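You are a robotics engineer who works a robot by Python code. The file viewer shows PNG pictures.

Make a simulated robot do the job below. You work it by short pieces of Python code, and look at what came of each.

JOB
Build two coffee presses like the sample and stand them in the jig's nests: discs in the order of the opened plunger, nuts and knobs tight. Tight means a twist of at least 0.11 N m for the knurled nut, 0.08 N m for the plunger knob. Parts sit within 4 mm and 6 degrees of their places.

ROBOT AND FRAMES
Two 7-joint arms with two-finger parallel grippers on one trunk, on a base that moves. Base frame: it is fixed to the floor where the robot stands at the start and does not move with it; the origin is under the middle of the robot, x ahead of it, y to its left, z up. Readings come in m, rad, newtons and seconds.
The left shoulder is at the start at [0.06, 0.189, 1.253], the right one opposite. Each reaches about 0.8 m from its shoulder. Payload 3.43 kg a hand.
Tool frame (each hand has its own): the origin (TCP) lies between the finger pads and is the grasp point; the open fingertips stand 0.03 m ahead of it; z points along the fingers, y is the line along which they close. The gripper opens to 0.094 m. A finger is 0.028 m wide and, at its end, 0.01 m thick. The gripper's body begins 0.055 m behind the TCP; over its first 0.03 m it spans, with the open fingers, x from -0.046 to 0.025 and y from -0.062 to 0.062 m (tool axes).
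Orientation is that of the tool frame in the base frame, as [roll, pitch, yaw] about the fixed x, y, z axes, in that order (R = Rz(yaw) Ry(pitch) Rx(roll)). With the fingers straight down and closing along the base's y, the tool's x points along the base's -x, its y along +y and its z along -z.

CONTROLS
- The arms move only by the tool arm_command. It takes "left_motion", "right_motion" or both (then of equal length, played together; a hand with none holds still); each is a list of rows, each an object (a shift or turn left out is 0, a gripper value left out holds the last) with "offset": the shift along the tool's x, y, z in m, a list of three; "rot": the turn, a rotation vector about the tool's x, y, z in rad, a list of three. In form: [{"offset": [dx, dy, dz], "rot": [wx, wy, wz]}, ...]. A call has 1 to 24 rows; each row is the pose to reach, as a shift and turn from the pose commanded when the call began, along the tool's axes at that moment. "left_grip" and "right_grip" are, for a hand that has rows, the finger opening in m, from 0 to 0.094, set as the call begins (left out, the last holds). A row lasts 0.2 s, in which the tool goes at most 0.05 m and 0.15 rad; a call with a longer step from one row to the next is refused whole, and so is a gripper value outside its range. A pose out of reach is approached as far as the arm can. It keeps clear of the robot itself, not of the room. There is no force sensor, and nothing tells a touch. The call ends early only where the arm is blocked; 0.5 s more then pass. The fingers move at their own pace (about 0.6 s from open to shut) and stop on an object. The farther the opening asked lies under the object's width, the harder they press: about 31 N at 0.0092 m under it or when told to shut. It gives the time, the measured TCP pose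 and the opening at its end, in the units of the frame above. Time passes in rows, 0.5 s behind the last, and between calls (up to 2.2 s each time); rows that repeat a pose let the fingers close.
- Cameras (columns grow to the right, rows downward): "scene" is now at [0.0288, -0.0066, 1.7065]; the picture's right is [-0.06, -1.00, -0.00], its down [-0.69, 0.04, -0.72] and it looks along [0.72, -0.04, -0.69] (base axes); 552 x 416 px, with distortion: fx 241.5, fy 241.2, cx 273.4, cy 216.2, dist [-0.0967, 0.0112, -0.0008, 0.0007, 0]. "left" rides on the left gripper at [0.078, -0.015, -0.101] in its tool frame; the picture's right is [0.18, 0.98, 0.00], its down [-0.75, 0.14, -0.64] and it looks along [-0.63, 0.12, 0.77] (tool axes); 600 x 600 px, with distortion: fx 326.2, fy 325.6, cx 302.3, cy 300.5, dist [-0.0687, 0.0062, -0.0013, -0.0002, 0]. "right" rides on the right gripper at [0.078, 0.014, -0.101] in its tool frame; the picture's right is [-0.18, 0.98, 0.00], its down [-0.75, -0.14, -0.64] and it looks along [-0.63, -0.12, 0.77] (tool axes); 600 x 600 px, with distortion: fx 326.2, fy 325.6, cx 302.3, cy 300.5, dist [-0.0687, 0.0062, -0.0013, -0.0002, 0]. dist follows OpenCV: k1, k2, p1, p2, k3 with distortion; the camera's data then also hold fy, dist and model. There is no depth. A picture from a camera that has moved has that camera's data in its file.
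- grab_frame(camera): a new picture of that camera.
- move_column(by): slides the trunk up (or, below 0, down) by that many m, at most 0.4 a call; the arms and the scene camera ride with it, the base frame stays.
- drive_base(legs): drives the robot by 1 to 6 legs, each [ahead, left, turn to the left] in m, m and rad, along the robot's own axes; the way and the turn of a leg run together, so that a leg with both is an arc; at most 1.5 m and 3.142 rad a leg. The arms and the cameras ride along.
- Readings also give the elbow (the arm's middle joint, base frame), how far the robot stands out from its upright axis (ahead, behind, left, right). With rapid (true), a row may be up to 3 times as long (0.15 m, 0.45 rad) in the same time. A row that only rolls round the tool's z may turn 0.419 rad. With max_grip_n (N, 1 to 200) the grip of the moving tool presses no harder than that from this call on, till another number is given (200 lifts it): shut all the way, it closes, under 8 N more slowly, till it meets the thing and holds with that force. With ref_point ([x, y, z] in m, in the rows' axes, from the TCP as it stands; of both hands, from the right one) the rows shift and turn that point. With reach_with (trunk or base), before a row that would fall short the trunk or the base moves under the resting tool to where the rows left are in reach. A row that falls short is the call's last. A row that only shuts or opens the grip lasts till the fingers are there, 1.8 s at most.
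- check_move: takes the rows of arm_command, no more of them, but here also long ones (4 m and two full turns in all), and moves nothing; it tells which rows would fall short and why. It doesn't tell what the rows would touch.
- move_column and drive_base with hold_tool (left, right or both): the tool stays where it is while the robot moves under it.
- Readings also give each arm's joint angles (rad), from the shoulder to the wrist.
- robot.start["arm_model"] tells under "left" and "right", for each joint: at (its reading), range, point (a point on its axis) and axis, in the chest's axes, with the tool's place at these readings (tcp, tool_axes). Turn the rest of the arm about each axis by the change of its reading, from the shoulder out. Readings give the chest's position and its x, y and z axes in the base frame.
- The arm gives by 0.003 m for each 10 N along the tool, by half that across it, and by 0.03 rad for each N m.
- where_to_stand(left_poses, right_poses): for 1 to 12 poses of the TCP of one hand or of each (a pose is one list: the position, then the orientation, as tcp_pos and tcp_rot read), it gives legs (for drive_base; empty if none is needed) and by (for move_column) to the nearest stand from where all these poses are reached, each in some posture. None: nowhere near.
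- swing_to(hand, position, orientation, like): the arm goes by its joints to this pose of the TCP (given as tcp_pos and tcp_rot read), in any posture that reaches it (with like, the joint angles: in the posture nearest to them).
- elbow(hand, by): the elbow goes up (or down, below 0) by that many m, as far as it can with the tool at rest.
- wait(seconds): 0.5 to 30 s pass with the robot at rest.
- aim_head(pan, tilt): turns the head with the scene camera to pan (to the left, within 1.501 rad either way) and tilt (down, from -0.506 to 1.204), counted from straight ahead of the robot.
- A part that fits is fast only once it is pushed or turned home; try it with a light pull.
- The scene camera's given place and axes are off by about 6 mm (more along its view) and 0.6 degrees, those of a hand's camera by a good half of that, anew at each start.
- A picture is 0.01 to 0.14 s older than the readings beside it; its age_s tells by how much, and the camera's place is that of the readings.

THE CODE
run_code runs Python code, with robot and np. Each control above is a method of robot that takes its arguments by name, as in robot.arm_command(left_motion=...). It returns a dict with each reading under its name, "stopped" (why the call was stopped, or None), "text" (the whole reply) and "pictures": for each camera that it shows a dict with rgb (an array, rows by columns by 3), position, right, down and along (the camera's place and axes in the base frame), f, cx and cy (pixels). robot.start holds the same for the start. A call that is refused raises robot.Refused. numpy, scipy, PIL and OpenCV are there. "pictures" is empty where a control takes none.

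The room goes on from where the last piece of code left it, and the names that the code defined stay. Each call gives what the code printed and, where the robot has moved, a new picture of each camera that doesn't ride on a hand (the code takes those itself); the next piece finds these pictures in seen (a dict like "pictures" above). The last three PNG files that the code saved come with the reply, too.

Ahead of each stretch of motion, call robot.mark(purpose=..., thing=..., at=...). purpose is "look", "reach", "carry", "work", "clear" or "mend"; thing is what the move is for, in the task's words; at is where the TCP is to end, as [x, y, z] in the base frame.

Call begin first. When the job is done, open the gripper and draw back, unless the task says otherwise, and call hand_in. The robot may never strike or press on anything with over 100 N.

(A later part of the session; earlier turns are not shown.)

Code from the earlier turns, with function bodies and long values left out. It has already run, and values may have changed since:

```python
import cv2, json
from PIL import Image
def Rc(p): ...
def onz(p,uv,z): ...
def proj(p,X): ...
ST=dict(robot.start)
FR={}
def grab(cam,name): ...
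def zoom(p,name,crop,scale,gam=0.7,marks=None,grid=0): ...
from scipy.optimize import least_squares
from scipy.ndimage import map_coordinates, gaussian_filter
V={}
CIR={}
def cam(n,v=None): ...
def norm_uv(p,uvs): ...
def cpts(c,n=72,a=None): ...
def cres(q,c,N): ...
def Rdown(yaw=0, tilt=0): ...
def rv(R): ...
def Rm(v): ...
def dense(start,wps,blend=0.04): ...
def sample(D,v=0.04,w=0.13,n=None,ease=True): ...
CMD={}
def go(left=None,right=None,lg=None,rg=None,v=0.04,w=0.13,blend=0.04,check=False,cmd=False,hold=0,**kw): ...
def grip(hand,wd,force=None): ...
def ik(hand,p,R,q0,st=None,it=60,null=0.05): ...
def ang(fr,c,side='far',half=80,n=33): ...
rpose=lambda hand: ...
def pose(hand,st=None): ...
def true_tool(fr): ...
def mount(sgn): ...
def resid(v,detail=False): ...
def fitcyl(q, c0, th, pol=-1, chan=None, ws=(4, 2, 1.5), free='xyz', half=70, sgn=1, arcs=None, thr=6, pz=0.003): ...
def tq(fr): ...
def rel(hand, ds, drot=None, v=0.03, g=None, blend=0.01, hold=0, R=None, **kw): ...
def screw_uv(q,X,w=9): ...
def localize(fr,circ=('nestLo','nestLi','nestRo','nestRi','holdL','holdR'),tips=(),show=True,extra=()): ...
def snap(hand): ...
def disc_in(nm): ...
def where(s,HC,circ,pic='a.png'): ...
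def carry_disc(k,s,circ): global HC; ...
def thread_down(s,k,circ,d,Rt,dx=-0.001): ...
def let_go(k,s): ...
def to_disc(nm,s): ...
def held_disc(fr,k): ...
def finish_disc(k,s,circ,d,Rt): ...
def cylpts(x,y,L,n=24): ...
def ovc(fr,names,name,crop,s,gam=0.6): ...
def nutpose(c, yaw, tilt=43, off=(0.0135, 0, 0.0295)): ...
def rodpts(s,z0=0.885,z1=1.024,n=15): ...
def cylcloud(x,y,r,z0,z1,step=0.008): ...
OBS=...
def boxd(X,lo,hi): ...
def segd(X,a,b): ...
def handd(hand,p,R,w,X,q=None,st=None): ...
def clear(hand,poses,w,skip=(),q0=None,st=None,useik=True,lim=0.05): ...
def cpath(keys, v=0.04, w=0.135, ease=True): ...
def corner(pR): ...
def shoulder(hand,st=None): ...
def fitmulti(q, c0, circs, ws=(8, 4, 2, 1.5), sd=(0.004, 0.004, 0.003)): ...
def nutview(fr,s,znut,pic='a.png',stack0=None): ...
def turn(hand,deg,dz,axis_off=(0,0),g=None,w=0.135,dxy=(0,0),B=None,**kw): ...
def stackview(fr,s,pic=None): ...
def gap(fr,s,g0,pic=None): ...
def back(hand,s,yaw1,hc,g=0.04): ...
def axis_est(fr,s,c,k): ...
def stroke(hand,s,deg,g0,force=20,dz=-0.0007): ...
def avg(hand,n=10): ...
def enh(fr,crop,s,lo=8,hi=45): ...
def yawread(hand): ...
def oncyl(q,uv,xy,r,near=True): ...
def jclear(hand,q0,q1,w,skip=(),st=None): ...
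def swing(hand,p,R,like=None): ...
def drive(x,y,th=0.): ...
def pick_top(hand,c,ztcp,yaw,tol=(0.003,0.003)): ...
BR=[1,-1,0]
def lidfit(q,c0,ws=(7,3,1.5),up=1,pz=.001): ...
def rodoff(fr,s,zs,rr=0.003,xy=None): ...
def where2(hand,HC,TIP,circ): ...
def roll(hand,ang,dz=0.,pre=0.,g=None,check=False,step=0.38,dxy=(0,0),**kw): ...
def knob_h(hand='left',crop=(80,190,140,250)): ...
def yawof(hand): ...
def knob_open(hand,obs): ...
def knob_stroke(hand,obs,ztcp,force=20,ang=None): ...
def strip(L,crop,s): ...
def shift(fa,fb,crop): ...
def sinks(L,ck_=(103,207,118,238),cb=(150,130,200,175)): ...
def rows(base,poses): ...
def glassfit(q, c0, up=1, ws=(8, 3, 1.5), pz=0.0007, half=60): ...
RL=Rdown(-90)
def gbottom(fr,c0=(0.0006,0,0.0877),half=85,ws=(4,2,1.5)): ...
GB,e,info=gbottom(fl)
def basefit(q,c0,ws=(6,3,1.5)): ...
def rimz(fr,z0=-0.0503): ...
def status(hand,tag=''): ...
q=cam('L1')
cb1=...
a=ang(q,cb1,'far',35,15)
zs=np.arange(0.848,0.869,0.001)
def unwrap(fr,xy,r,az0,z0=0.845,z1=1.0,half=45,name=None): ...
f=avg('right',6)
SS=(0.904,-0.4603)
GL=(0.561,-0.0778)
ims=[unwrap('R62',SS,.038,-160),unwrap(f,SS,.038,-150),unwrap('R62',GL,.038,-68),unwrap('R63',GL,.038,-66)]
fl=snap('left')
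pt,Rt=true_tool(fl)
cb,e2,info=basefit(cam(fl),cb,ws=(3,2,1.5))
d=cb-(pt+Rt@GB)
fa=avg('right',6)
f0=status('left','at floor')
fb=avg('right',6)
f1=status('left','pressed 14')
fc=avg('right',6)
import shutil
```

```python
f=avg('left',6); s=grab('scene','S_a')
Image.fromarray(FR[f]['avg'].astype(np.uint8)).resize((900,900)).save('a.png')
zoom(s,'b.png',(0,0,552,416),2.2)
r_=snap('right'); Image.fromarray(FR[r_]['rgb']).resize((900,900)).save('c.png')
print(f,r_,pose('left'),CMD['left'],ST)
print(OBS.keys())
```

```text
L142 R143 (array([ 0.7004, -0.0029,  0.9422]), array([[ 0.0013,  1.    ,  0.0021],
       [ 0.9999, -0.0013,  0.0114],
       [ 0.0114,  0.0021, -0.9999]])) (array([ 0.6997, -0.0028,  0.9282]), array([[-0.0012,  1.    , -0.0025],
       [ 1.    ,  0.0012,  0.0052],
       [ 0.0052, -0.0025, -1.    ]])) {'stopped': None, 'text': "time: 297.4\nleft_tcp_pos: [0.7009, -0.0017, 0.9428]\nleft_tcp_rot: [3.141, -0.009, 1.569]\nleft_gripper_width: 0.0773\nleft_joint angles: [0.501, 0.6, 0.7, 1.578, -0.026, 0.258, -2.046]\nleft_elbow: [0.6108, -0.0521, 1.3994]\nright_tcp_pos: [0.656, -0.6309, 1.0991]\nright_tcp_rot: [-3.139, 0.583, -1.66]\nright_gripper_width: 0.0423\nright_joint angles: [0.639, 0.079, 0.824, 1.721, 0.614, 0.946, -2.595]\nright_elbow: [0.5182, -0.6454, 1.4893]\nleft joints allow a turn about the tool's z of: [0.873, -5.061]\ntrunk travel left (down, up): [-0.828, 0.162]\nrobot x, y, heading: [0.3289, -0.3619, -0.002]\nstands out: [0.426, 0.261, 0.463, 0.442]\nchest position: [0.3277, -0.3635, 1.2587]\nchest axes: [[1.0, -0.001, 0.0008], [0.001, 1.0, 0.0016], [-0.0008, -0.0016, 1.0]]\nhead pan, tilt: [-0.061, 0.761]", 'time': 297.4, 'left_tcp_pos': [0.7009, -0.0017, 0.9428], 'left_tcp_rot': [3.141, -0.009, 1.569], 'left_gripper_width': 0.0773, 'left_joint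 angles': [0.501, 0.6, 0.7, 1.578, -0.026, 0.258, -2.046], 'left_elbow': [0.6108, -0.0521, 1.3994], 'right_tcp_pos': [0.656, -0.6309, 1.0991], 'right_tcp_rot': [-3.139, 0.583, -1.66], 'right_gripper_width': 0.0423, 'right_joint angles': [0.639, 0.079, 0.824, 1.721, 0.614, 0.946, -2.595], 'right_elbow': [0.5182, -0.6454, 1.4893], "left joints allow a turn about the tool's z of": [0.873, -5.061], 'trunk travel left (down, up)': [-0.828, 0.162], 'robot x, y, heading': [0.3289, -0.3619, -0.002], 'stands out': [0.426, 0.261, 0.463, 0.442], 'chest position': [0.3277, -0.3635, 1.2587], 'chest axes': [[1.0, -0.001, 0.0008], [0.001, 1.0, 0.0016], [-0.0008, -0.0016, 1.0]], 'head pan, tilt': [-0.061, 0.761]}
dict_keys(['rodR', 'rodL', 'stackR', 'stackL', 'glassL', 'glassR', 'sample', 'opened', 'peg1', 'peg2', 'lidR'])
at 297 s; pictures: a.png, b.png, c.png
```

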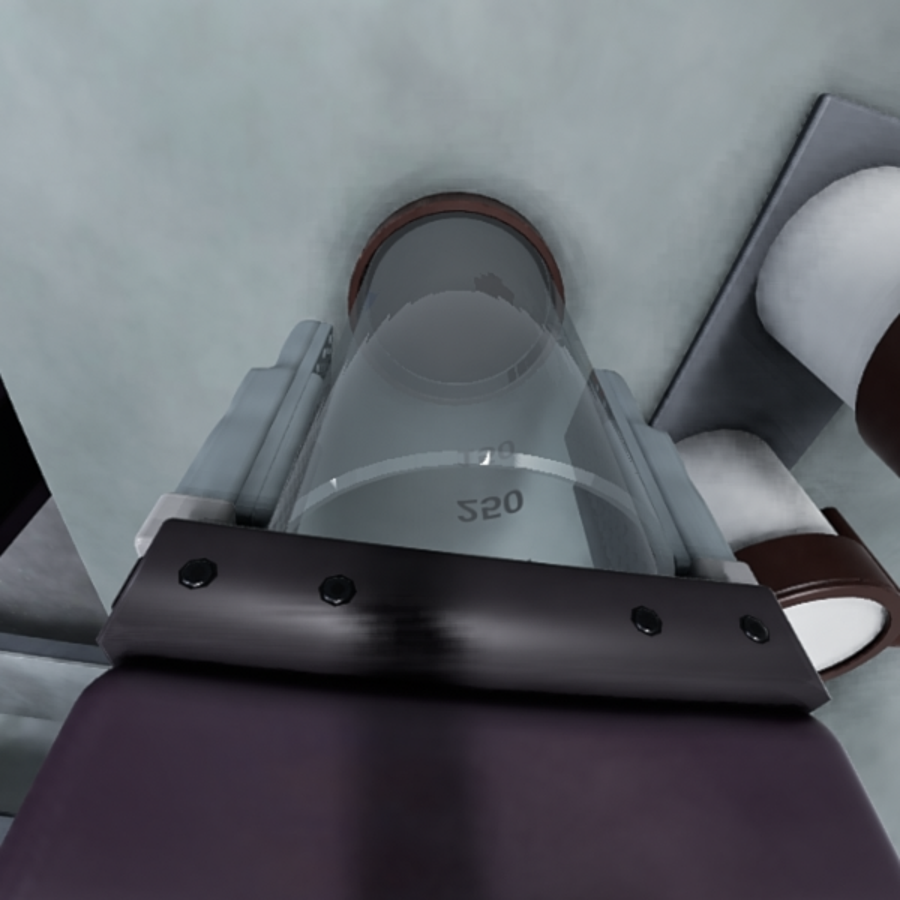

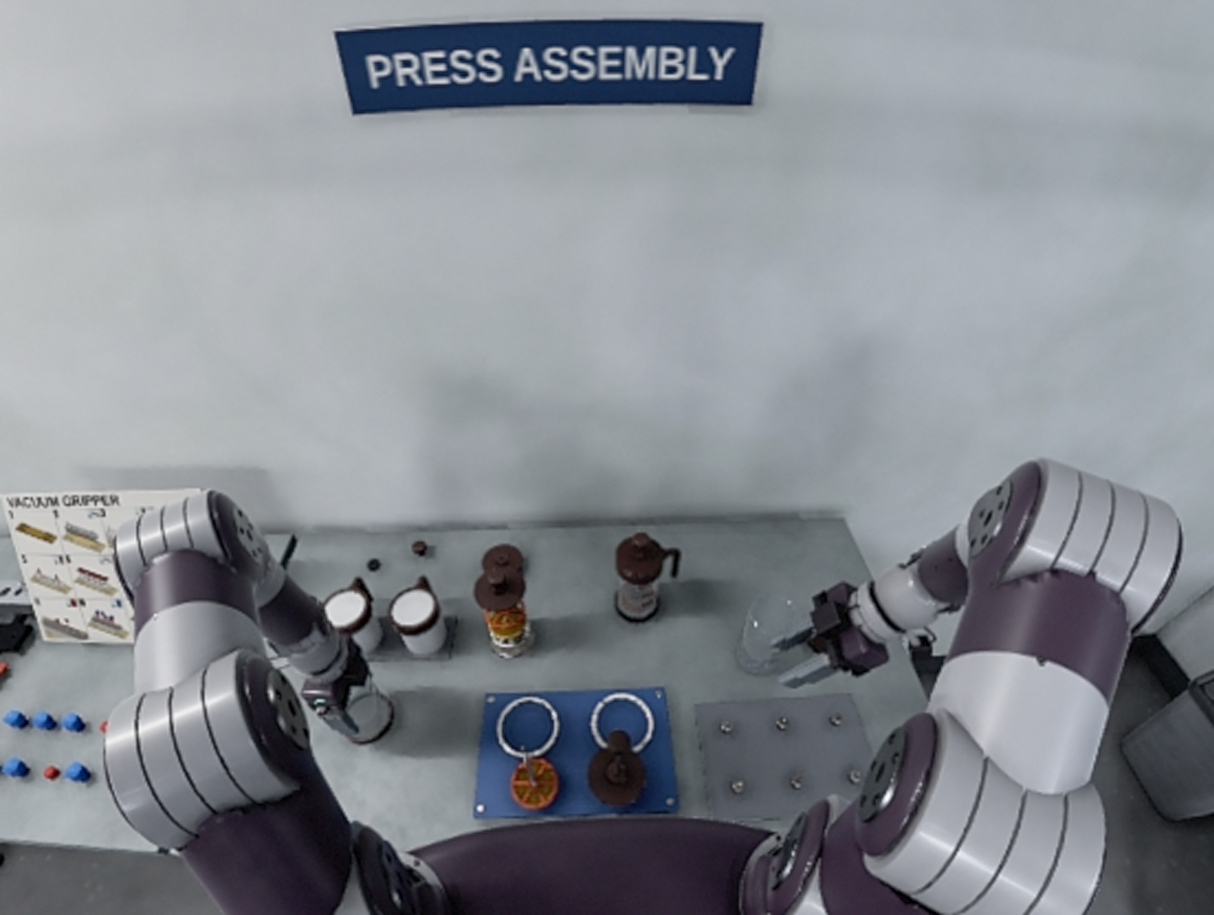

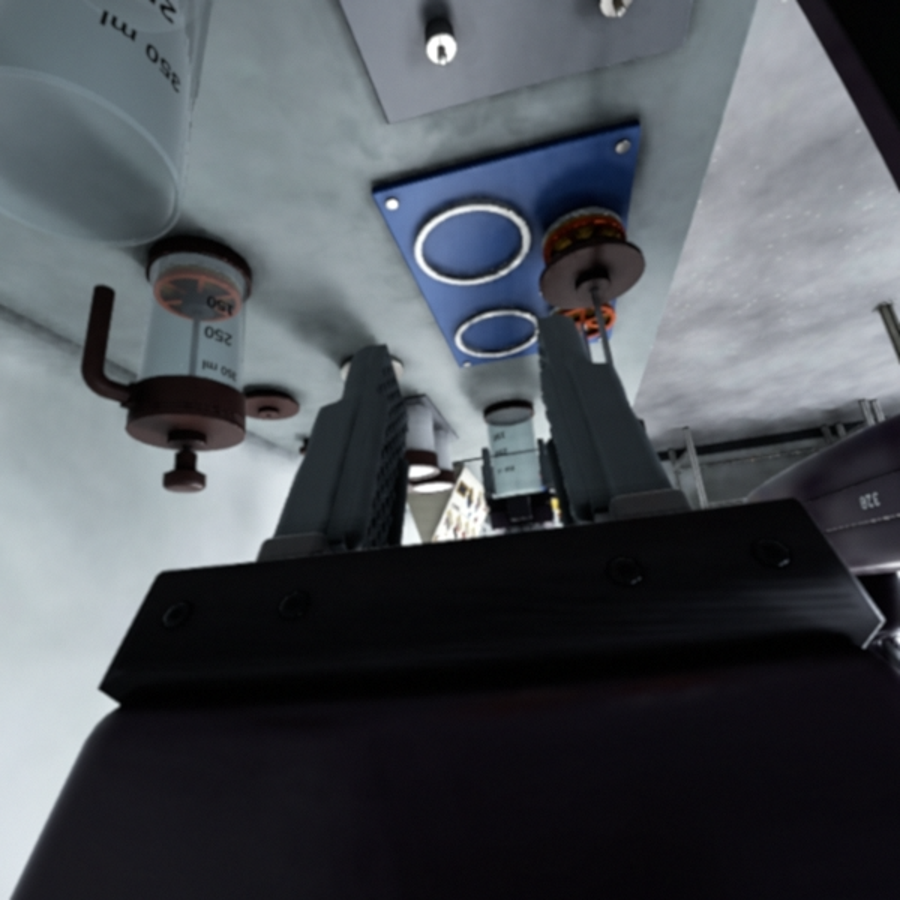

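```python
robot.mark(purpose='work',thing='glass in base: light pull to check the fit',at=[0.700,-0.002,0.962])
rel('left',[[0,0,0.014+0.02]],v=0.02)
f=avg('left',6); r_=avg('right',6)
Image.fromarray(FR[f]['avg'].astype(np.uint8)).resize((900,900)).save('a.png')
q=dict(FR[r_]); q['rgb']=q['avg']; zoom(q,'c.png',(290,240,390,360),8)
print(f,r_)
```

```text
left t=299.1 p [ 0.6984 -0.0028  0.9617] err mm [ -2.1   0.1 -14.4] rot mrad [-7.  2.  2.] w 0.0773 q [0.504, 0.529, 0.691, 1.63, -0.01, 0.288, -2.065]
["left joints allow a turn about the tool's z of: [0.873, -5.061]"]
L144 R145
at 299 s; pictures: scene, a.png, c.png
```

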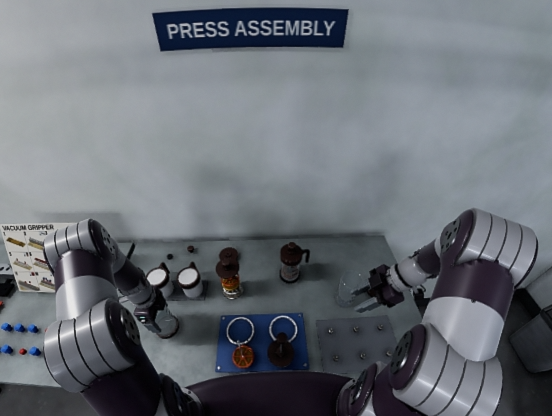

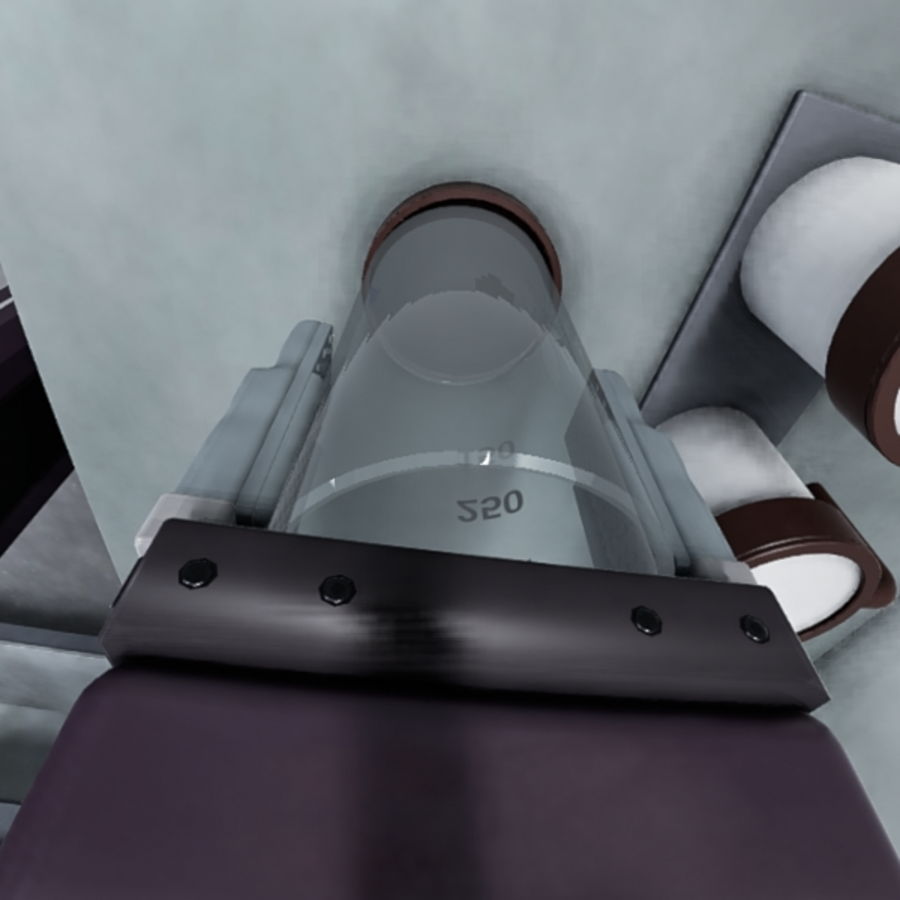

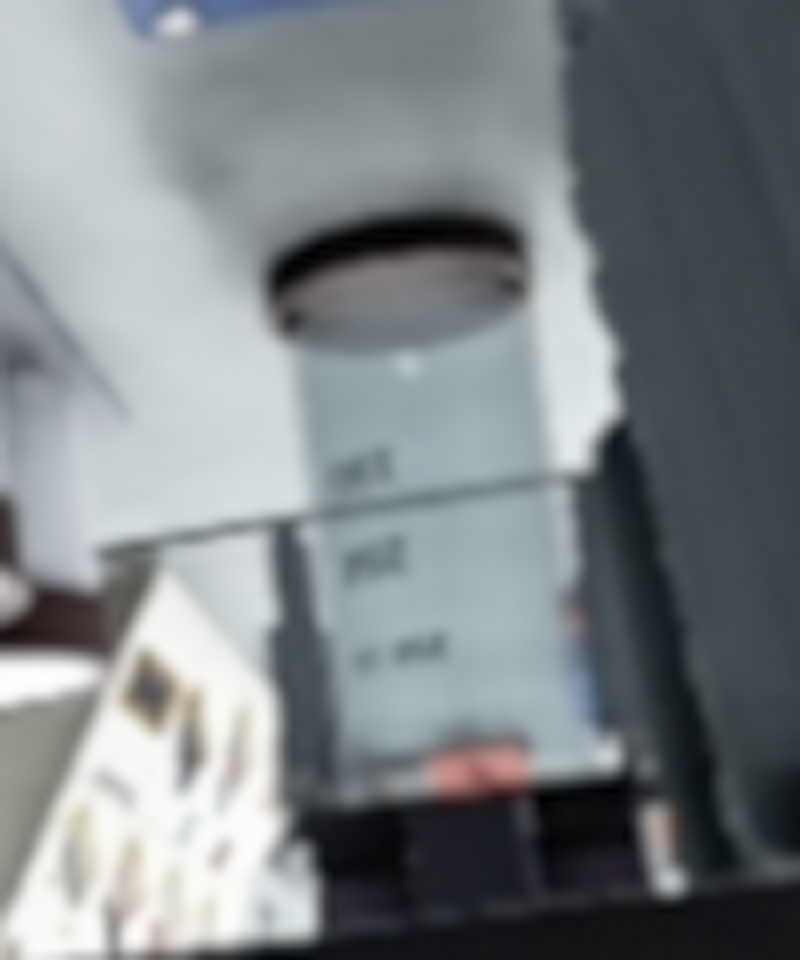

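```python
cB=np.array([0.700,-0.001,0.857])
res=[]
for n,p in FR.items():
    if p.get('cam') not in('left','right'): continue
    q=cam(n); d=np.linalg.norm(q['position']-cB)
    c=(cB-q['position'])@Rc(q)
    if c[2]<=0: continue
    uv=proj(q,cB)
    if 20<uv[0]<580 and 20<uv[1]<340: res.append((round(d,3),n,np.round(uv),p['st']['time']))
res.sort(key=lambda x:x[0]); print(res[:30])
cB2=np.array([0.809,-0.8025,0.857]); res2=[]
for n,p in FR.items():
    if p.get('cam') not in('left','right'): continue
    q=cam(n); d=np.linalg.norm(q['position']-cB2)
    c=(cB2-q['position'])@Rc(q)
    if c[2]<=0: continue
    uv=proj(q,cB2)
    if 20<uv[0]<580 and 20<uv[1]<340: res2.append((round(d,3),n,np.round(uv),p['st']['time']))
res2.sort(key=lambda x:x[0]); print(res2[:10])
```

```text
[(np.float64(0.201), 'L128', array([304., 205.]), 292.7), (np.float64(0.201), 'L138', array([304., 206.]), 296.4), (np.float64(0.201), 'L140', array([304., 206.]), 297.4), (np.float64(0.201), 'L142', array([304., 206.]), 297.4), (np.float64(0.203), 'L129', array([303., 208.]), 293.1), (np.float64(0.213), 'L126', array([305., 197.]), 291.5), (np.float64(0.213), 'L127', array([305., 197.]), 291.5), (np.float64(0.214), 'L135', array([304., 199.]), 295.1), (np.float64(0.214), 'L136', array([304., 199.]), 295.1), (np.float64(0.217), 'L125', array([308., 190.]), 290.8), (np.float64(0.219), 'L144', array([307., 193.]), 299.1), (np.float64(0.221), 'L130', array([304., 194.]), 294.5), (np.float64(0.221), 'L134', array([304., 194.]), 294.5), (np.float64(0.326), 'L122', array([497.,  93.]), 285.4), (np.float64(0.465), 'L1', array([462., 201.]), 3.0), (np.float64(0.534), 'L0', array([174., 294.]), 0.0), (np.float64(0.549), 'R66', array([396., 277.]), 96.3), (np.float64(0.55), 'R62', array([450., 243.]), 87.9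), (np.float64(0.801), 'R123', array([340., 275.]), 285.4), (np.float64(0.801), 'R131', array([340., 275.]), 294.5), (np.float64(0.801), 'R132', array([340., 275.]), 294.5), (np.float64(0.801), 'R137', array([340., 275.]), 295.1), (np.float64(0.801), 'R139', array([340., 275.]), 296.4), (np.float64(0.802), 'R133', array([340., 276.]), 294.5), (np.float64(0.803), 'R145', array([341., 275.]), 299.1), (np.float64(0.804), 'R141', array([340., 275.]), 297.4), (np.float64(0.804), 'R143', array([340., 275.]), 297.4)]
[(np.float64(0.495), 'R1', array([333., 321.]), 3.0), (np.float64(0.594), 'R67', array([233., 300.]), 99.4), (np.float64(0.595), 'R81', array([252., 306.]), 187.5), (np.float64(0.596), 'R77', array([253., 302.]), 158.7), (np.float64(0.597), 'R71', array([251., 301.]), 113.9), (np.float64(0.597), 'R73', array([251., 304.]), 127.7), (np.float64(0.597), 'R75', array([251., 301.]), 143.4), (np.float64(0.597), 'R79', array([252., 306.]), 172.4), (np.float64(0.597), 'R83', array([252., 306.]), 201.6), (np.float64(0.879), 'L92', array([213., 233.]), 218.6)]
at 299 s; pictures: none, as the robot has not moved
```

```python
a=zoom(FR['L122'],None,(440,40,560,150),7,0.55)
q=dict(FR['L144']); q['rgb']=q['avg']; b=zoom(q,None,(230,110,390,270),5,0.6)
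a=cv2.copyMakeBorder(a,0,800-a.shape[0],0,0,0)
Image.fromarray(np.hstack([a,b])).save('a.png')
cS=np.array([0.904,-0.4603,0.92]); res=[]
for n,p in FR.items():
    if p.get('cam') not in('left','right'): continue
    q=cam(n); d=np.linalg.norm(q['position']-cS)
    c=(cS-q['position'])@Rc(q)
    if c[2]<=0: continue
    uv=proj(q,cS)
    if 20<uv[0]<580 and 20<uv[1]<340: res.append((round(d,3),n,np.round(uv),p['st']['time']))
res.sort(key=lambda x:x[0]); print(res[:20])
q=dict(FR['R145']); q['rgb']=q['avg']; zoom(q,'b.png',(40,140,200,340),6,0.55)
```

```text
[(np.float64(0.337), 'R91', array([349., 322.]), 218.6), (np.float64(0.421), 'R62', array([ 76., 315.]), 87.9), (np.float64(0.44), 'R77', array([475., 305.]), 158.7), (np.float64(0.441), 'R81', array([474., 311.]), 187.5), (np.float64(0.442), 'R71', array([472., 302.]), 113.9), (np.float64(0.442), 'R75', array([473., 302.]), 143.4), (np.float64(0.442), 'R79', array([474., 309.]), 172.4), (np.float64(0.442), 'R83', array([474., 309.]), 201.6), (np.float64(0.443), 'R67', array([454., 305.]), 99.4), (np.float64(0.443), 'R73', array([473., 305.]), 127.7), (np.float64(0.449), 'R131', array([131., 225.]), 294.5), (np.float64(0.449), 'R132', array([131., 225.]), 294.5), (np.float64(0.449), 'R137', array([130., 225.]), 295.1), (np.float64(0.449), 'R139', array([130., 225.]), 296.4), (np.float64(0.45), 'R123', array([130., 225.]), 285.4), (np.float64(0.45), 'R133', array([131., 226.]), 294.5), (np.float64(0.45), 'R145', array([132., 226.]), 299.1), (np.float64(0.452), 'R141', array([131., 226.]), 297.4), (np.float64(0.452), 'R143', array([131., 226.]), 297.4), (np.float64(0.514), 'L1', array([ 88., 305.]), 3.0)]
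at 299 s; pictures: a.png, b.png
```

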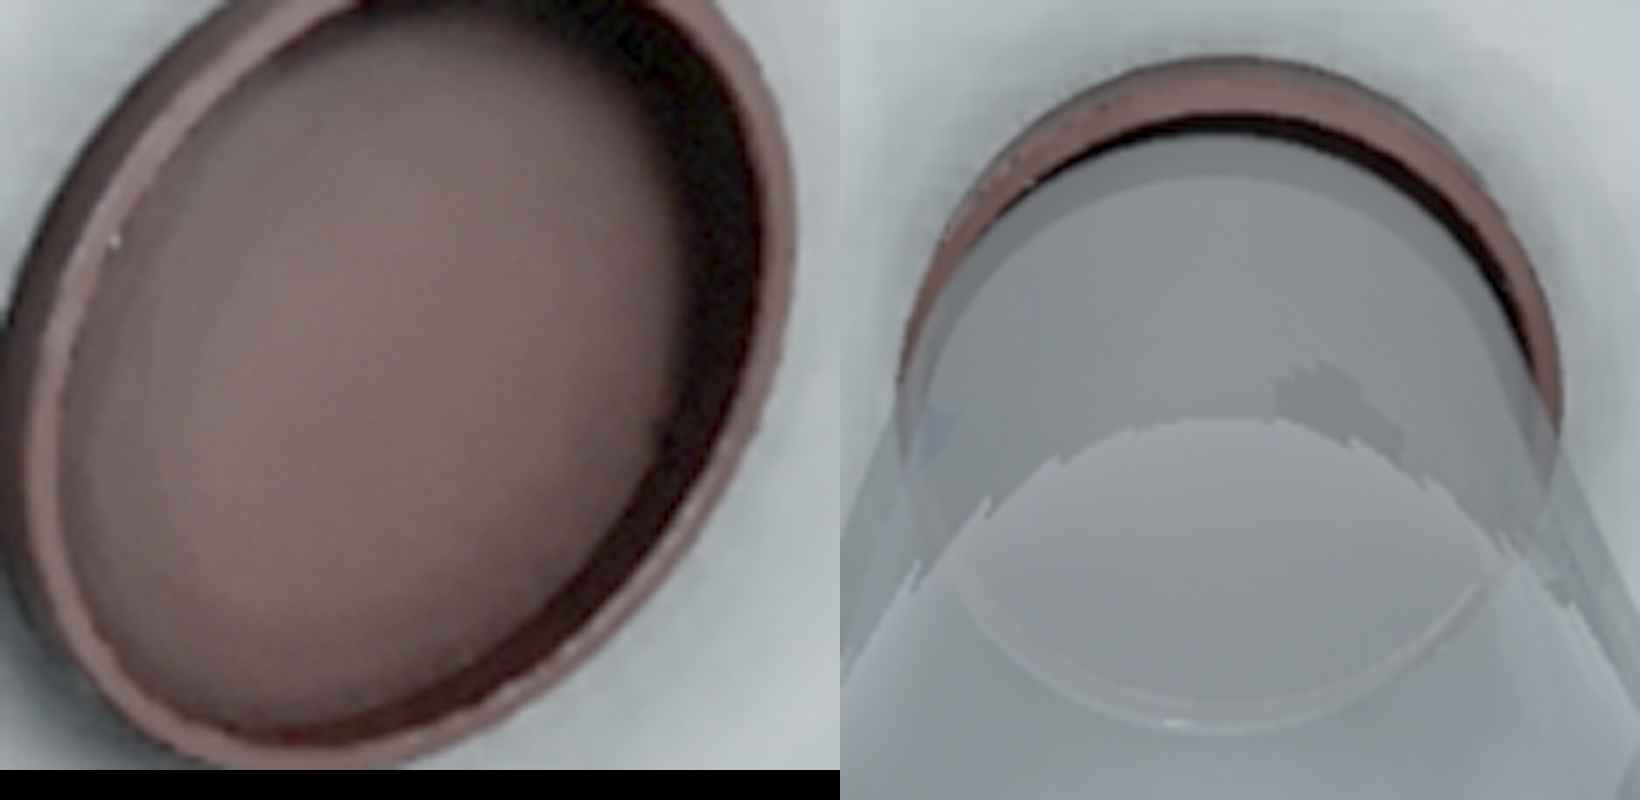

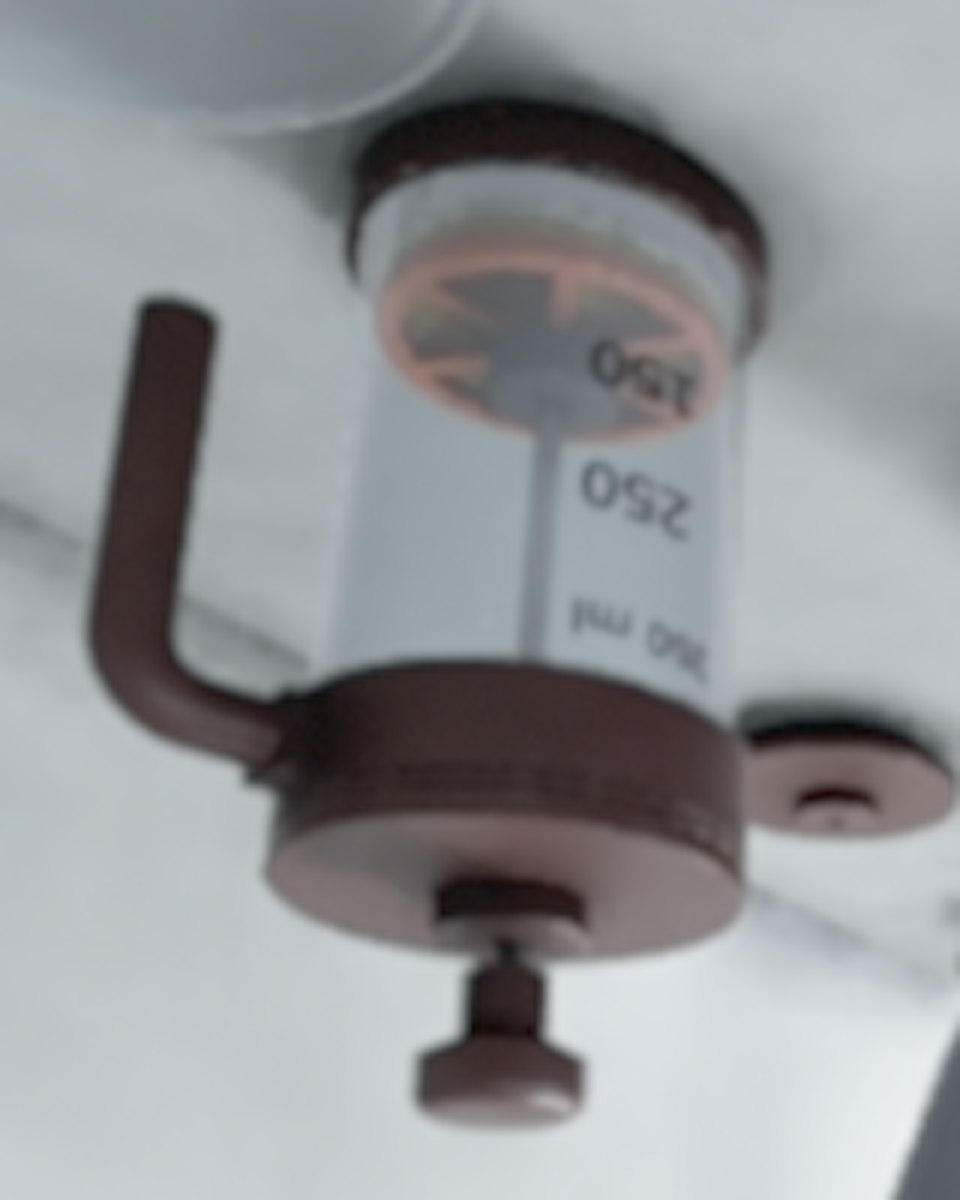

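```python
print({k:(np.round(np.min(v,0),3),np.round(np.max(v,0),3)) for k,v in OBS.items()})
print([ (j['range']) for j in robot.start['arm_model']['right']['joints']] if 'joints' in robot.start['arm_model']['right'] else robot.start['arm_model']['right'])
```

```text
{'rodR': (array([ 0.572, -0.414,  0.9  ]), array([ 0.601, -0.385,  1.042])), 'rodL': (array([ 0.585, -0.283,  0.9  ]), array([ 0.591, -0.276,  1.024])), 'stackR': (array([ 0.552, -0.433,  0.87 ]), array([ 0.62 , -0.366,  0.88 ])), 'stackL': (array([ 0.554, -0.313,  0.87 ]), array([ 0.622, -0.246,  0.88 ])), 'glassL': (array([ 0.525, -0.116,  0.85 ]), array([ 0.6  , -0.04 ,  0.988])), 'glassR': (array([ 0.746, -0.701,  0.85 ]), array([ 0.821, -0.626,  0.988])), 'sample': (array([ 0.862, -0.537,  0.85 ]), array([ 0.946, -0.418,  1.043])), 'opened': (array([ 0.799, -0.276,  0.85 ]), array([ 0.885, -0.19 ,  1.05 ])), 'peg1': (array([ 0.814, -0.121,  0.85 ]), array([ 0.942, -0.035,  0.96 ])), 'peg2': (array([0.816, 0.   , 0.85 ]), array([0.942, 0.086, 0.96 ])), 'lidR': (array([ 0.544, -0.442,  0.89 ]), array([ 0.628, -0.358,  0.907]))}
{'at': [0.75067, 0.33249, 0.2351, 1.92772, 0.00017, 0.64612, -0.75084], 'range': [[-2.25147, 2.25147], [-0.31416, 2.70526], [-0.45379, 1.65806], [0.03491, 2.56563], [-2.86234, 2.86234], [-2.00713, 0.95993], [-3.00197, 3.00197]], 'point': [[0.0585, -0.1879, -0.0994], [0.0584, -0.1878, 0.0006], [0.096, -0.2231, 0.1508], [0.1797, -0.3011, 0.2662], [0.2381, -0.3556, 0.2181], [0.3193, -0.4313, 0.0714], [0.3194, -0.4314, 0.0014]], 'axis': [[0.0013, -0.0008, -1.0], [0.6822, 0.7312, 0.0003], [0.6822, 0.7312, 0.0003], [0.6822, 0.7312, 0.0003], [0.4414, -0.4115, -0.7974], [0.6823, 0.7311, 0.0004], [0.0016, -0.001, -1.0]], 'slides': [False, False, False, False, False, False, False], 'tcp':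 [0.3196, -0.4315, -0.1336], 'tool_axes': [[-1.0, 0.0, -0.0016], [0.0, 1.0, -0.001], [0.0016, -0.001, -1.0]]}
at 299 s; pictures: none, as the robot has not moved
```

```python
NR=np.array([V[k] for k in CIR['nestRi']]); NL=np.array([V[k] for k in CIR['nestLi']]); print(NR,NL)
del OBS['glassL']
for yaw in (100,115,130,145,-140,-160,-190,-50,-70,30,45):
    q0=np.array(ST['right_joint angles']); q0[6]=np.clip(-0.9-np.radians(yaw),-2.9,2.9); q0[4]=0
    q,e1,e2=ik('right',np.r_[NR[:2],0.896],Rdown(yaw),q0)
    print(yaw,end=' '); clear('right',[(np.r_[NR[:2],z],Rdown(yaw)) for z in(0.896,0.92,0.95,1.0)],0.09,q0=q)
print()
for yaw in (90,45,0,-45,-90):
    q0=np.array(ST['right_joint angles']); q0[6]=np.clip(-0.9-np.radians(yaw),-2.9,2.9); q0[4]=0
    q,e1,e2=ik('right',np.r_[cB2[:2],0.887],Rdown(yaw),q0)
    print(yaw,end=' '); clear('right',[(np.r_[cB2[:2],z],Rdown(yaw)) for z in(0.887,0.92,0.95,1.0)],0.094,q0=q)
```

```text
[ 0.6761 -0.4158  0.8639  0.0426] [ 0.6781 -0.266   0.8639  0.0426]
100 {'rodR': (0.007, 'body', 0), 'stackR': (0.003, 'finger', 0), 'lidR': (0.0, 'finger', 0)} ik err 0.0000
 q min [-0.43  0.59  0.29  1.81  0.01  0.01 -1.45] max [-0.43  0.83  0.5   2.08  0.14  0.18 -1.32] end [-0.43  0.59  0.29  2.08  0.01  0.18 -1.32]
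115 {'rodR': (0.0, 'body', 0), 'stackR': (0.009, 'finger', 0), 'lidR': (0.0, 'finger', 0)} ik err 0.0000
 q min [-0.43  0.48  0.48  1.76  0.    0.02 -1.62] max [-0.43  0.79  0.57  1.96  0.04  0.22 -1.58] end [-0.43  0.48  0.48  1.96  0.    0.22 -1.58]
130 {'rodR': (0.01, 'body', 2), 'stackR': (0.022, 'finger', 0), 'lidR': (0.012, 'finger', 0)} ik err 0.0000
 q min [-0.43  0.44  0.56  1.7   0.    0.04 -1.86] max [-0.43  0.74  0.65  1.91  0.02  0.23 -1.84] end [-0.43  0.44  0.56  1.91  0.    0.23 -1.84]
145 {'rodR': (0.022, 'body', 0), 'stackR': (0.034, 'finger', 0), 'lidR': (0.025, 'finger', 0)} ik err 0.0000
 q min [-0.43  0.37  0.67  1.61  0.    0.08 -2.11] max [-0.43  0.67  0.79  1.84  0.01  0.26 -2.1 ] end [-0.43  0.37  0.67  1.84  0.    0.26 -2.1 ]
-140 {'rodR': (0.001, 'body', 2), 'stackR': (0.012, 'finger', 0), 'lidR': (0.001, 'finger', 0)} ik err 0.0049
 q min [-0.43  0.84 -0.34  1.83  0.01  0.    1.7 ] max [-0.43  1.1   0.47  2.4   1.17  0.14  2.87] end [-0.43  0.91 -0.31  2.4   0.01  0.14  2.87]
-160 {'rodR': (0.018, 'body', 0), 'stackR': (0.03, 'finger', 0), 'lidR': (0.021, 'finger', 0)} ik err 0.0296
 q min [-0.43  0.84 -0.34  1.83  1.18  0.    1.78] max [-0.43  1.1   0.47  2.49  1.45  0.01  2.04] end [-0.43  0.97 -0.34  2.49  1.18  0.01  2.04]
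-190 {'rodR': (0.027, 'wrist', 0), 'lidR': (0.044, 'body', 0)} ik err 0.0299
 q min [-0.43  0.84 -0.35  1.83  1.79 -0.    1.86] max [-0.43  1.1   0.47  2.49  1.89  0.    1.96] end [-0.43  0.97 -0.35  2.49  1.89 -0.    1.86]
-50 {'rodR': (0.026, 'body', 2), 'rodL': (0.046, 'cam', 0), 'stackR': (0.022, 'finger', 0), 'lidR': (0.012, 'finger', 0)} ik err 0.0000
 q min [-0.43  0.73 -0.08  1.82  0.01  0.    0.92] max [-0.43  0.96  0.48  2.24  0.38  0.15  1.3 ] end [-0.43  0.73  0.04  2.22  0.01  0.15  1.3 ]
-70 {'rodR': (0.007, 'body', 0), 'stackR': (0.007, 'finger', 0), 'lidR': (0.0, 'finger', 0)} ik err 0.0000
 q min [-0.43  0.73 -0.11  1.82  0.01  0.    1.22] max [-0.43  0.97  0.48  2.25  0.43  0.15  1.65] end [-0.43  0.73  0.03  2.23  0.01  0.15  1.65]
30 {'rodR': (0.01, 'cam', 1), 'stackR': (0.021, 'finger', 0), 'lidR': (0.012, 'finger', 0)} ik err 0.0000
 q min [-0.43  0.73 -0.08  1.82  0.01  0.   -0.46] max [-0.43  0.96  0.48  2.24  0.37  0.15 -0.1 ] end [-0.43  0.73  0.04  2.22  0.01  0.15 -0.1 ]
45 {'rodR': (0.01, 'body', 2), 'stackR': (0.009, 'finger', 0), 'lidR': (0.0, 'finger', 0)} ik err 0.0000
 q min [-0.43  0.73 -0.07  1.82  0.01  0.   -0.71] max [-0.43  0.96  0.48  2.23  0.36  0.15 -0.36] end [-0.43  0.73  0.04  2.22  0.01  0.15 -0.36]

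90 {} ik err 0.0000
 q min [ 0.54  0.97  0.15  1.09  0.    0.59 -2.12] max [ 0.54  1.22  0.23  1.32  0.    0.71 -2.12] end [ 0.54  0.97  0.15  1.32  0.    0.71 -2.12]
45 {'glassR': (0.025, 'body', 1)} ik err 0.0000
 q min [ 0.54  0.97  0.15  1.09  0.    0.59 -1.33] max [ 0.54  1.22  0.23  1.32  0.    0.71 -1.33] end [ 0.54  0.97  0.15  1.32  0.    0.71 -1.33]
0 {'glassR': (0.035, 'finger', 2)} ik err 0.0000
 q min [ 0.54  0.97  0.14  1.09  0.    0.59 -0.55] max [ 0.54  1.22  0.23  1.32  0.    0.71 -0.55] end [ 0.54  0.97  0.14  1.32  0.    0.71 -0.55]
-45 {'glassR': (0.013, 'cam', 0)} ik err 0.0000
 q min [0.54 0.97 0.15 1.09 0.   0.59 0.24] max [0.54 1.22 0.23 1.32 0.   0.71 0.24] end [0.54 0.97 0.15 1.32 0.   0.71 0.24]
-90 {'glassR': (0.01, 'cam', 0)} ik err 0.0000
 q min [0.54 0.97 0.15 1.09 0.   0.59 1.02] max [0.54 1.22 0.23 1.32 0.   0.71 1.02] end [0.54 0.97 0.15 1.32 0.   0.71 1.02]
at 299 s; pictures: none, as the robot has not moved
```

```python
wp=[([0.775,-0.775,1.075],Rdown(89,8)),([0.809,-0.8025,0.955],Rdown(90))]
D=sample(dense(pose('right'),wp,0.05))
clear('right',D,0.094)
robot.mark(purpose='reach',thing='base (right)',at=[0.809,-0.8025,0.887])
go(right=wp,rg=0.094,blend=0.05,max_grip_n=20)
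f=avg('right',6); Image.fromarray(FR[f]['avg'].astype(np.uint8)).resize((1000,1000)).save('a.png'); print(f)
```

```text
{} ik err 0.0000
 q min [ 0.54  0.21  0.13  1.29  0.    0.64 -2.57] max [ 0.64  1.09  0.66  1.75  0.57  0.91 -2.12] end [ 0.54  1.09  0.13  1.29  0.    0.64 -2.12]
right t=301.3 p [ 0.8096 -0.8013  0.9539] err mm [ 0.6  1.2 -1.1] rot mrad [ 5.  5. -1.] w 0.0936 q [0.539, 0.892, 0.569, 0.963, 0.005, 0.723, -2.114]
["right joints allow a turn about the tool's z of: [5.061, -0.873]"]
R146
at 301 s; pictures: scene, a.png
```

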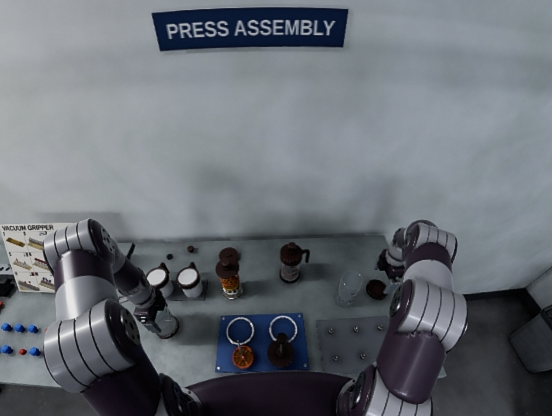

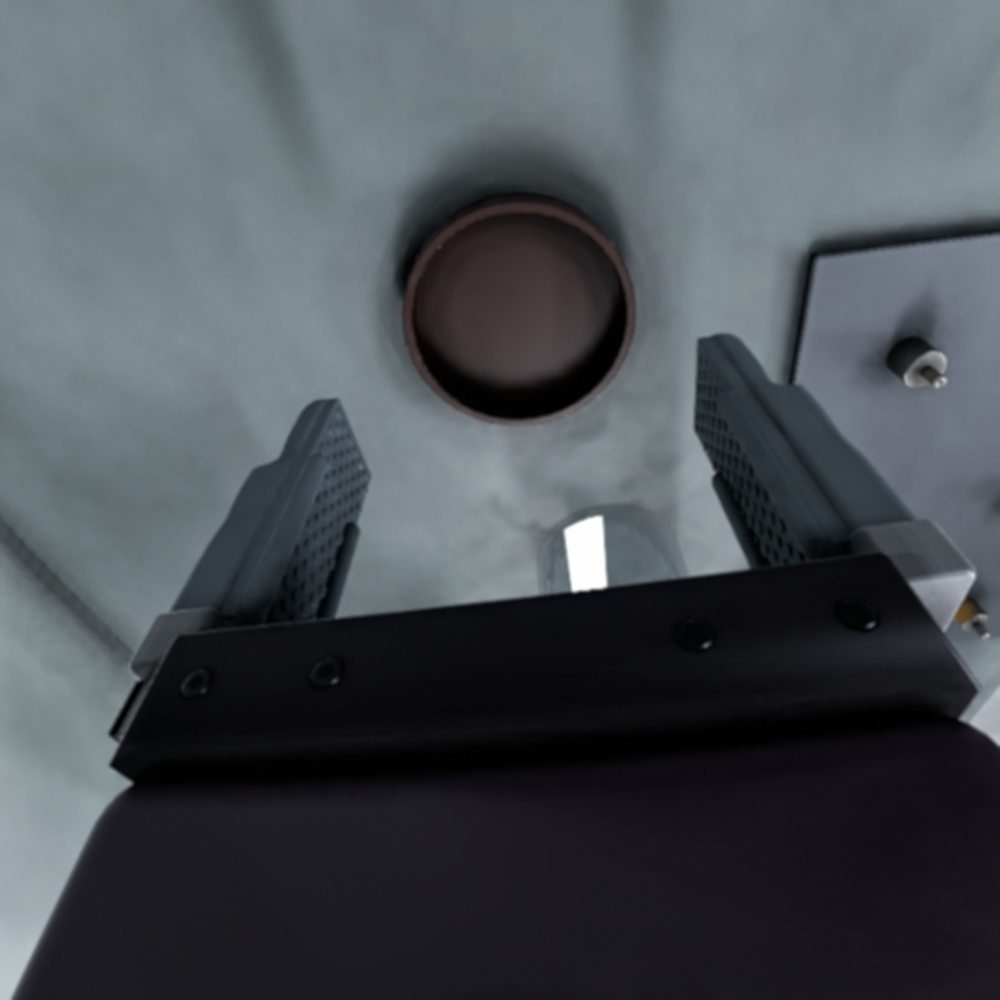

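```python
q=cam('R146'); q['rgb']=FR['R146']['avg']
c0=onz(q,(312,186),0.8635); print(c0)
c,E,info=fitmulti(q,c0,[(0,.0414,'far',110,-1,None,3),(-0.0135,.0414,'near',60,1,None,2)],ws=(8,4,2,1.5),sd=(.004,.004,.003)); print(c,info)
c2,E,info=fitmulti(q,c0,[(0,.0414,'far',110,0,None,3),(-0.0135,.0414,'near',60,0,None,2)],ws=(8,4,2,1.5),sd=(.004,.004,.0002)); print(c2,info)
zoom(q,'a.png',(220,90,400,270),5,0.6,marks=[(E,(255,0,0)),proj(q,cpts([c2[0],c2[1],c2[2],.0414],36))])
print(true_tool('R146'))
```

```text
[ 0.8068 -0.8061  0.8635]
[ 0.8065 -0.8106  0.8636] [(0, None), (29, 0.03)]
[ 0.8092 -0.8035  0.8635] [(22, 0.34), (22, 0.16)]
(array([ 0.8096, -0.8013,  0.9539]), array([[-0.0014, -1.    , -0.0047],
       [-1.    ,  0.0014,  0.0054],
       [-0.0054,  0.0047, -1.    ]]))
at 301 s; pictures: a.png
```

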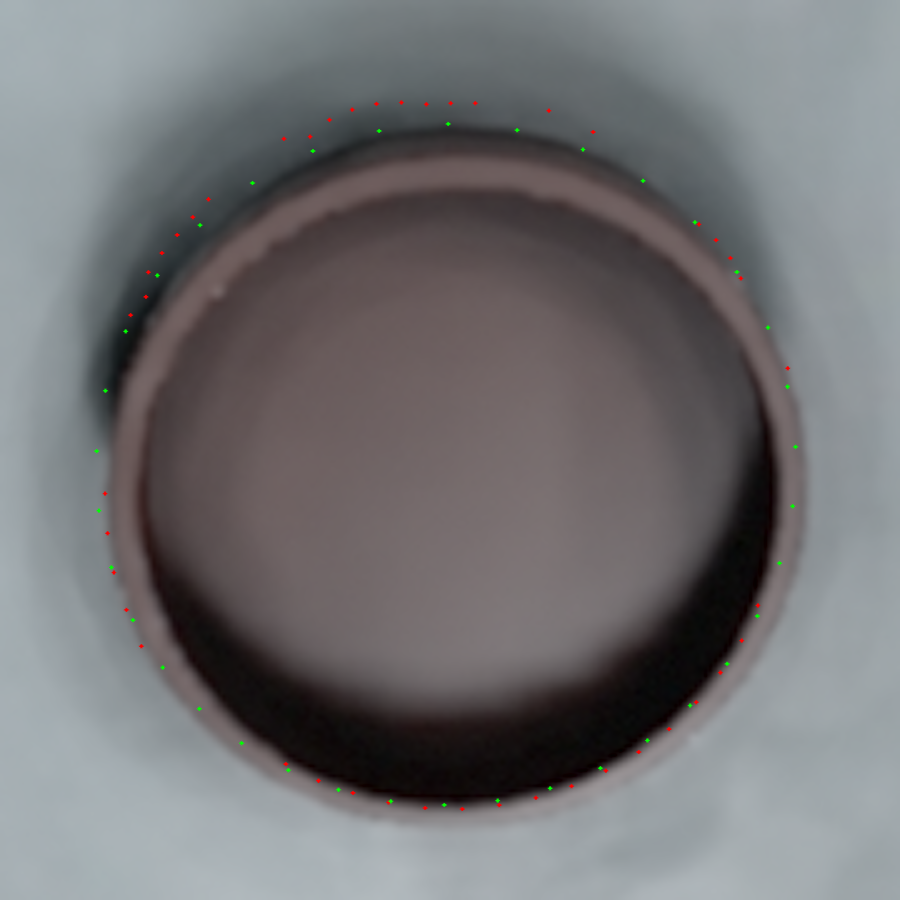

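```python
def cfit(q,sets,c0,sd=(.01,.01,.002)):
    # sets: list of (dz,r,uvs)
    Ns=[norm_uv(q,np.array(s[2],float)) for s in sets]; c0=np.array(c0,float)
    f=lambda x:np.concatenate([cres(q,[x[0],x[1],x[2]+s[0],s[1]],N) for s,N in zip(sets,Ns)]+[(x-c0)/np.array(sd)])
    s=least_squares(f,c0,x_scale=.001); return s.x,np.round(s.fun[:-3],1)
Z=lambda pts,x0,y0,s:(np.array(pts,float)+.5)/s-.5+[x0,y0]
c,res=cfit(q,[(0,.0414,Z([(460,156),(110,500),(806,490),(460,826)],220,90,5))],[0.808,-0.801,0.8635]); print(c,res)
def basefit2(q,c0,ws=(2.5,1.5),sd=(.003,.003,.0005)):
    return fitmulti(q,c0,[(0,.0383,'far',70,1,None,4),(0,.0414,'far',110,1,None,2),(0,.0383,'near',60,1,None,2),(0,.0414,'near',50,-1,None,2)],ws=ws,sd=sd)
c2,E,info=basefit2(q,c); print(c2,info)
zoom(q,'a.png',(220,90,400,270),5,0.6,marks=[(E,(255,0,0)),proj(q,cpts([c2[0],c2[1],c2[2],.0414],36))])
```

```text
[ 0.8082 -0.8003  0.8641] [0.  0.2 0.2 0.1]
[ 0.8082 -0.8005  0.865 ] [(33, -0.15), (32, 0.28), (33, 0.47), (32, -0.41)]
at 301 s; pictures: a.png
```

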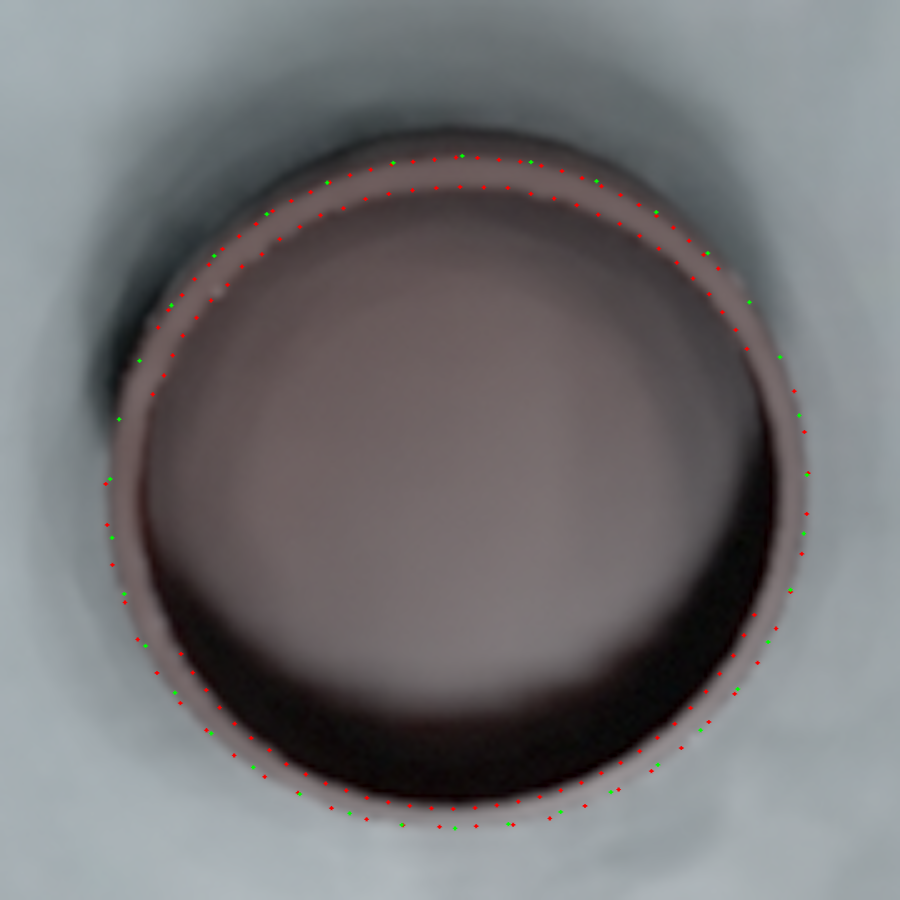

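```python
pt,Rt=true_tool('R146'); d=np.array([0.8082,-0.8004,0.8865])-pt
rel('right',[[d[0],d[1],d[2]*0.6],d],drot=rv(Rdown(90)@Rt.T),R=Rt,v=0.03)
f=avg('right',4); q=tq(f); q['rgb']=FR[f]['avg']; print(f,rpose('right')[0])
Image.fromarray(FR[f]['avg'].astype(np.uint8)).resize((1000,1000)).save('a.png')
```

```text
right t=302.5 p [ 0.8089 -0.7992  0.8874] err mm [0.7 1.2 0.9] rot mrad [-5. -5. -2.] w 0.0936 q [0.536, 1.079, 0.559, 0.86, -0.002, 0.635, -2.105]
["right joints allow a turn about the tool's z of: [5.061, -0.873]"]
R147 [ 0.8087 -0.7999  0.887 ]
at 302 s; pictures: scene, a.png
```

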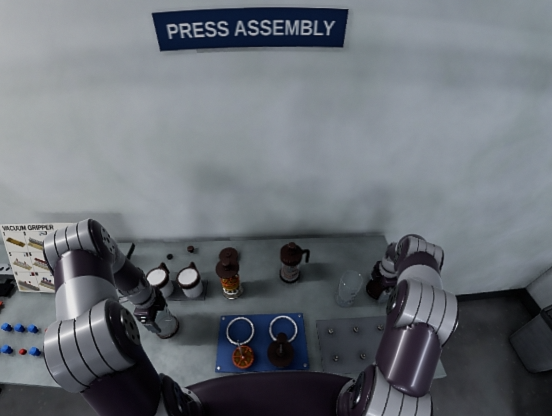

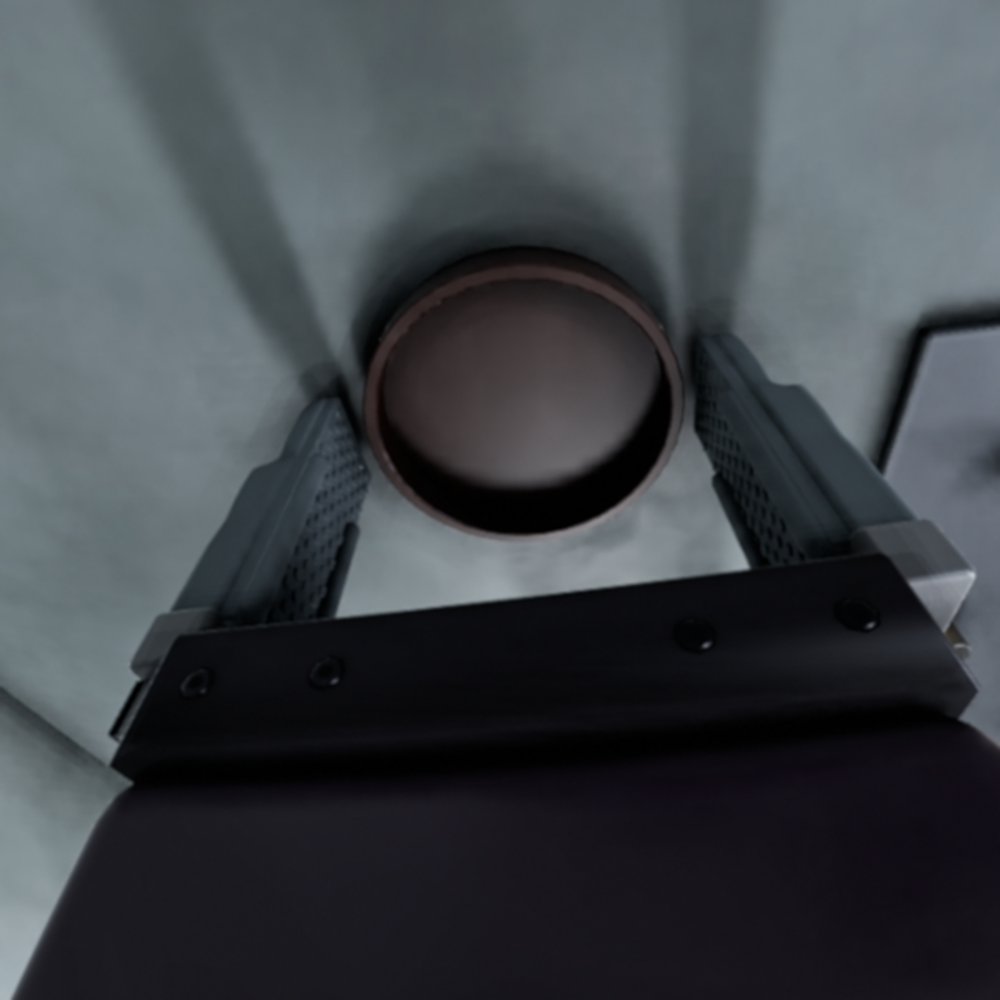

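```python
grip('right',0.0,20)
f=avg('right',4); q=tq(f); q['rgb']=FR[f]['avg']
BT,E,info=basefit2(q,[0,0,0.0235],ws=(4,2.5,1.5),sd=(.003,.003,.002)); print('base top in tool',BT,info)
p0=pose('right')[0]
wp=[([p0[0],p0[1],1.02],Rdown(92)),([0.775,-0.70,1.075],Rdown(115)),([0.69,-0.50,1.05],Rdown(160)),([NR[0]+0.003,NR[1]-0.001,0.985],Rdown(170)),([NR[0]+0.001,NR[1],0.925],Rdown(170))]
D=sample(dense(pose('right'),wp,0.05)); print(len(D))
def heldclear(D,circs,skip=(),lim=0.05):
    best={}
    for i,(p,R) in enumerate(D):
        for n,X in OBS.items():
            if n in skip: continue
            T=(X-p)@R
            for z0,z1,r in circs:
                dr=np.hypot(T[:,0],T[:,1])-r; dz=np.maximum(z0-T[:,2],T[:,2]-z1)
                d=np.where((dr>0)&(dz>0),np.hypot(dr,dz),np.maximum(dr,dz)).min()
                if d<best.get(n,(9,))[0]: best[n]=(round(float(d),3),i)
    print('held',{k:v for k,v in best.items() if v[0]<lim})
clear('right',D,0.083); heldclear(D,[(0.023,0.037,0.0414)])
zoom(q,'a.png',(180,120,440,350),4,0.6,marks=[(E,(255,0,0)),proj(q,cpts([BT[0],BT[1],BT[2],.0414],36))])
```

```text
right grip -> 0.083 p [ 0.8093 -0.801   0.8864] None
base top in tool [-0.0002  0.0002  0.0218] [(33, -0.01), (22, 0.02), (26, 1.1), (33, -0.23)]
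18
{'rodR': (0.032, 'body', 17), 'glassR': (0.044, 'finger', 5), 'lidR': (0.046, 'finger', 17)} ik err 0.0000
 q min [-0.44  0.36  0.32  0.93 -0.    0.07 -2.61] max [ 0.54  1.05  0.55  2.06  0.    0.73 -2.11] end [-0.44  0.7   0.55  1.82  0.    0.07 -2.54]
held {'rodR': (0.048, 17), 'stackR': (0.019, 17), 'glassR': (0.025, 4), 'lidR': (0.009, 17)}
at 303 s; pictures: scene, a.png
```

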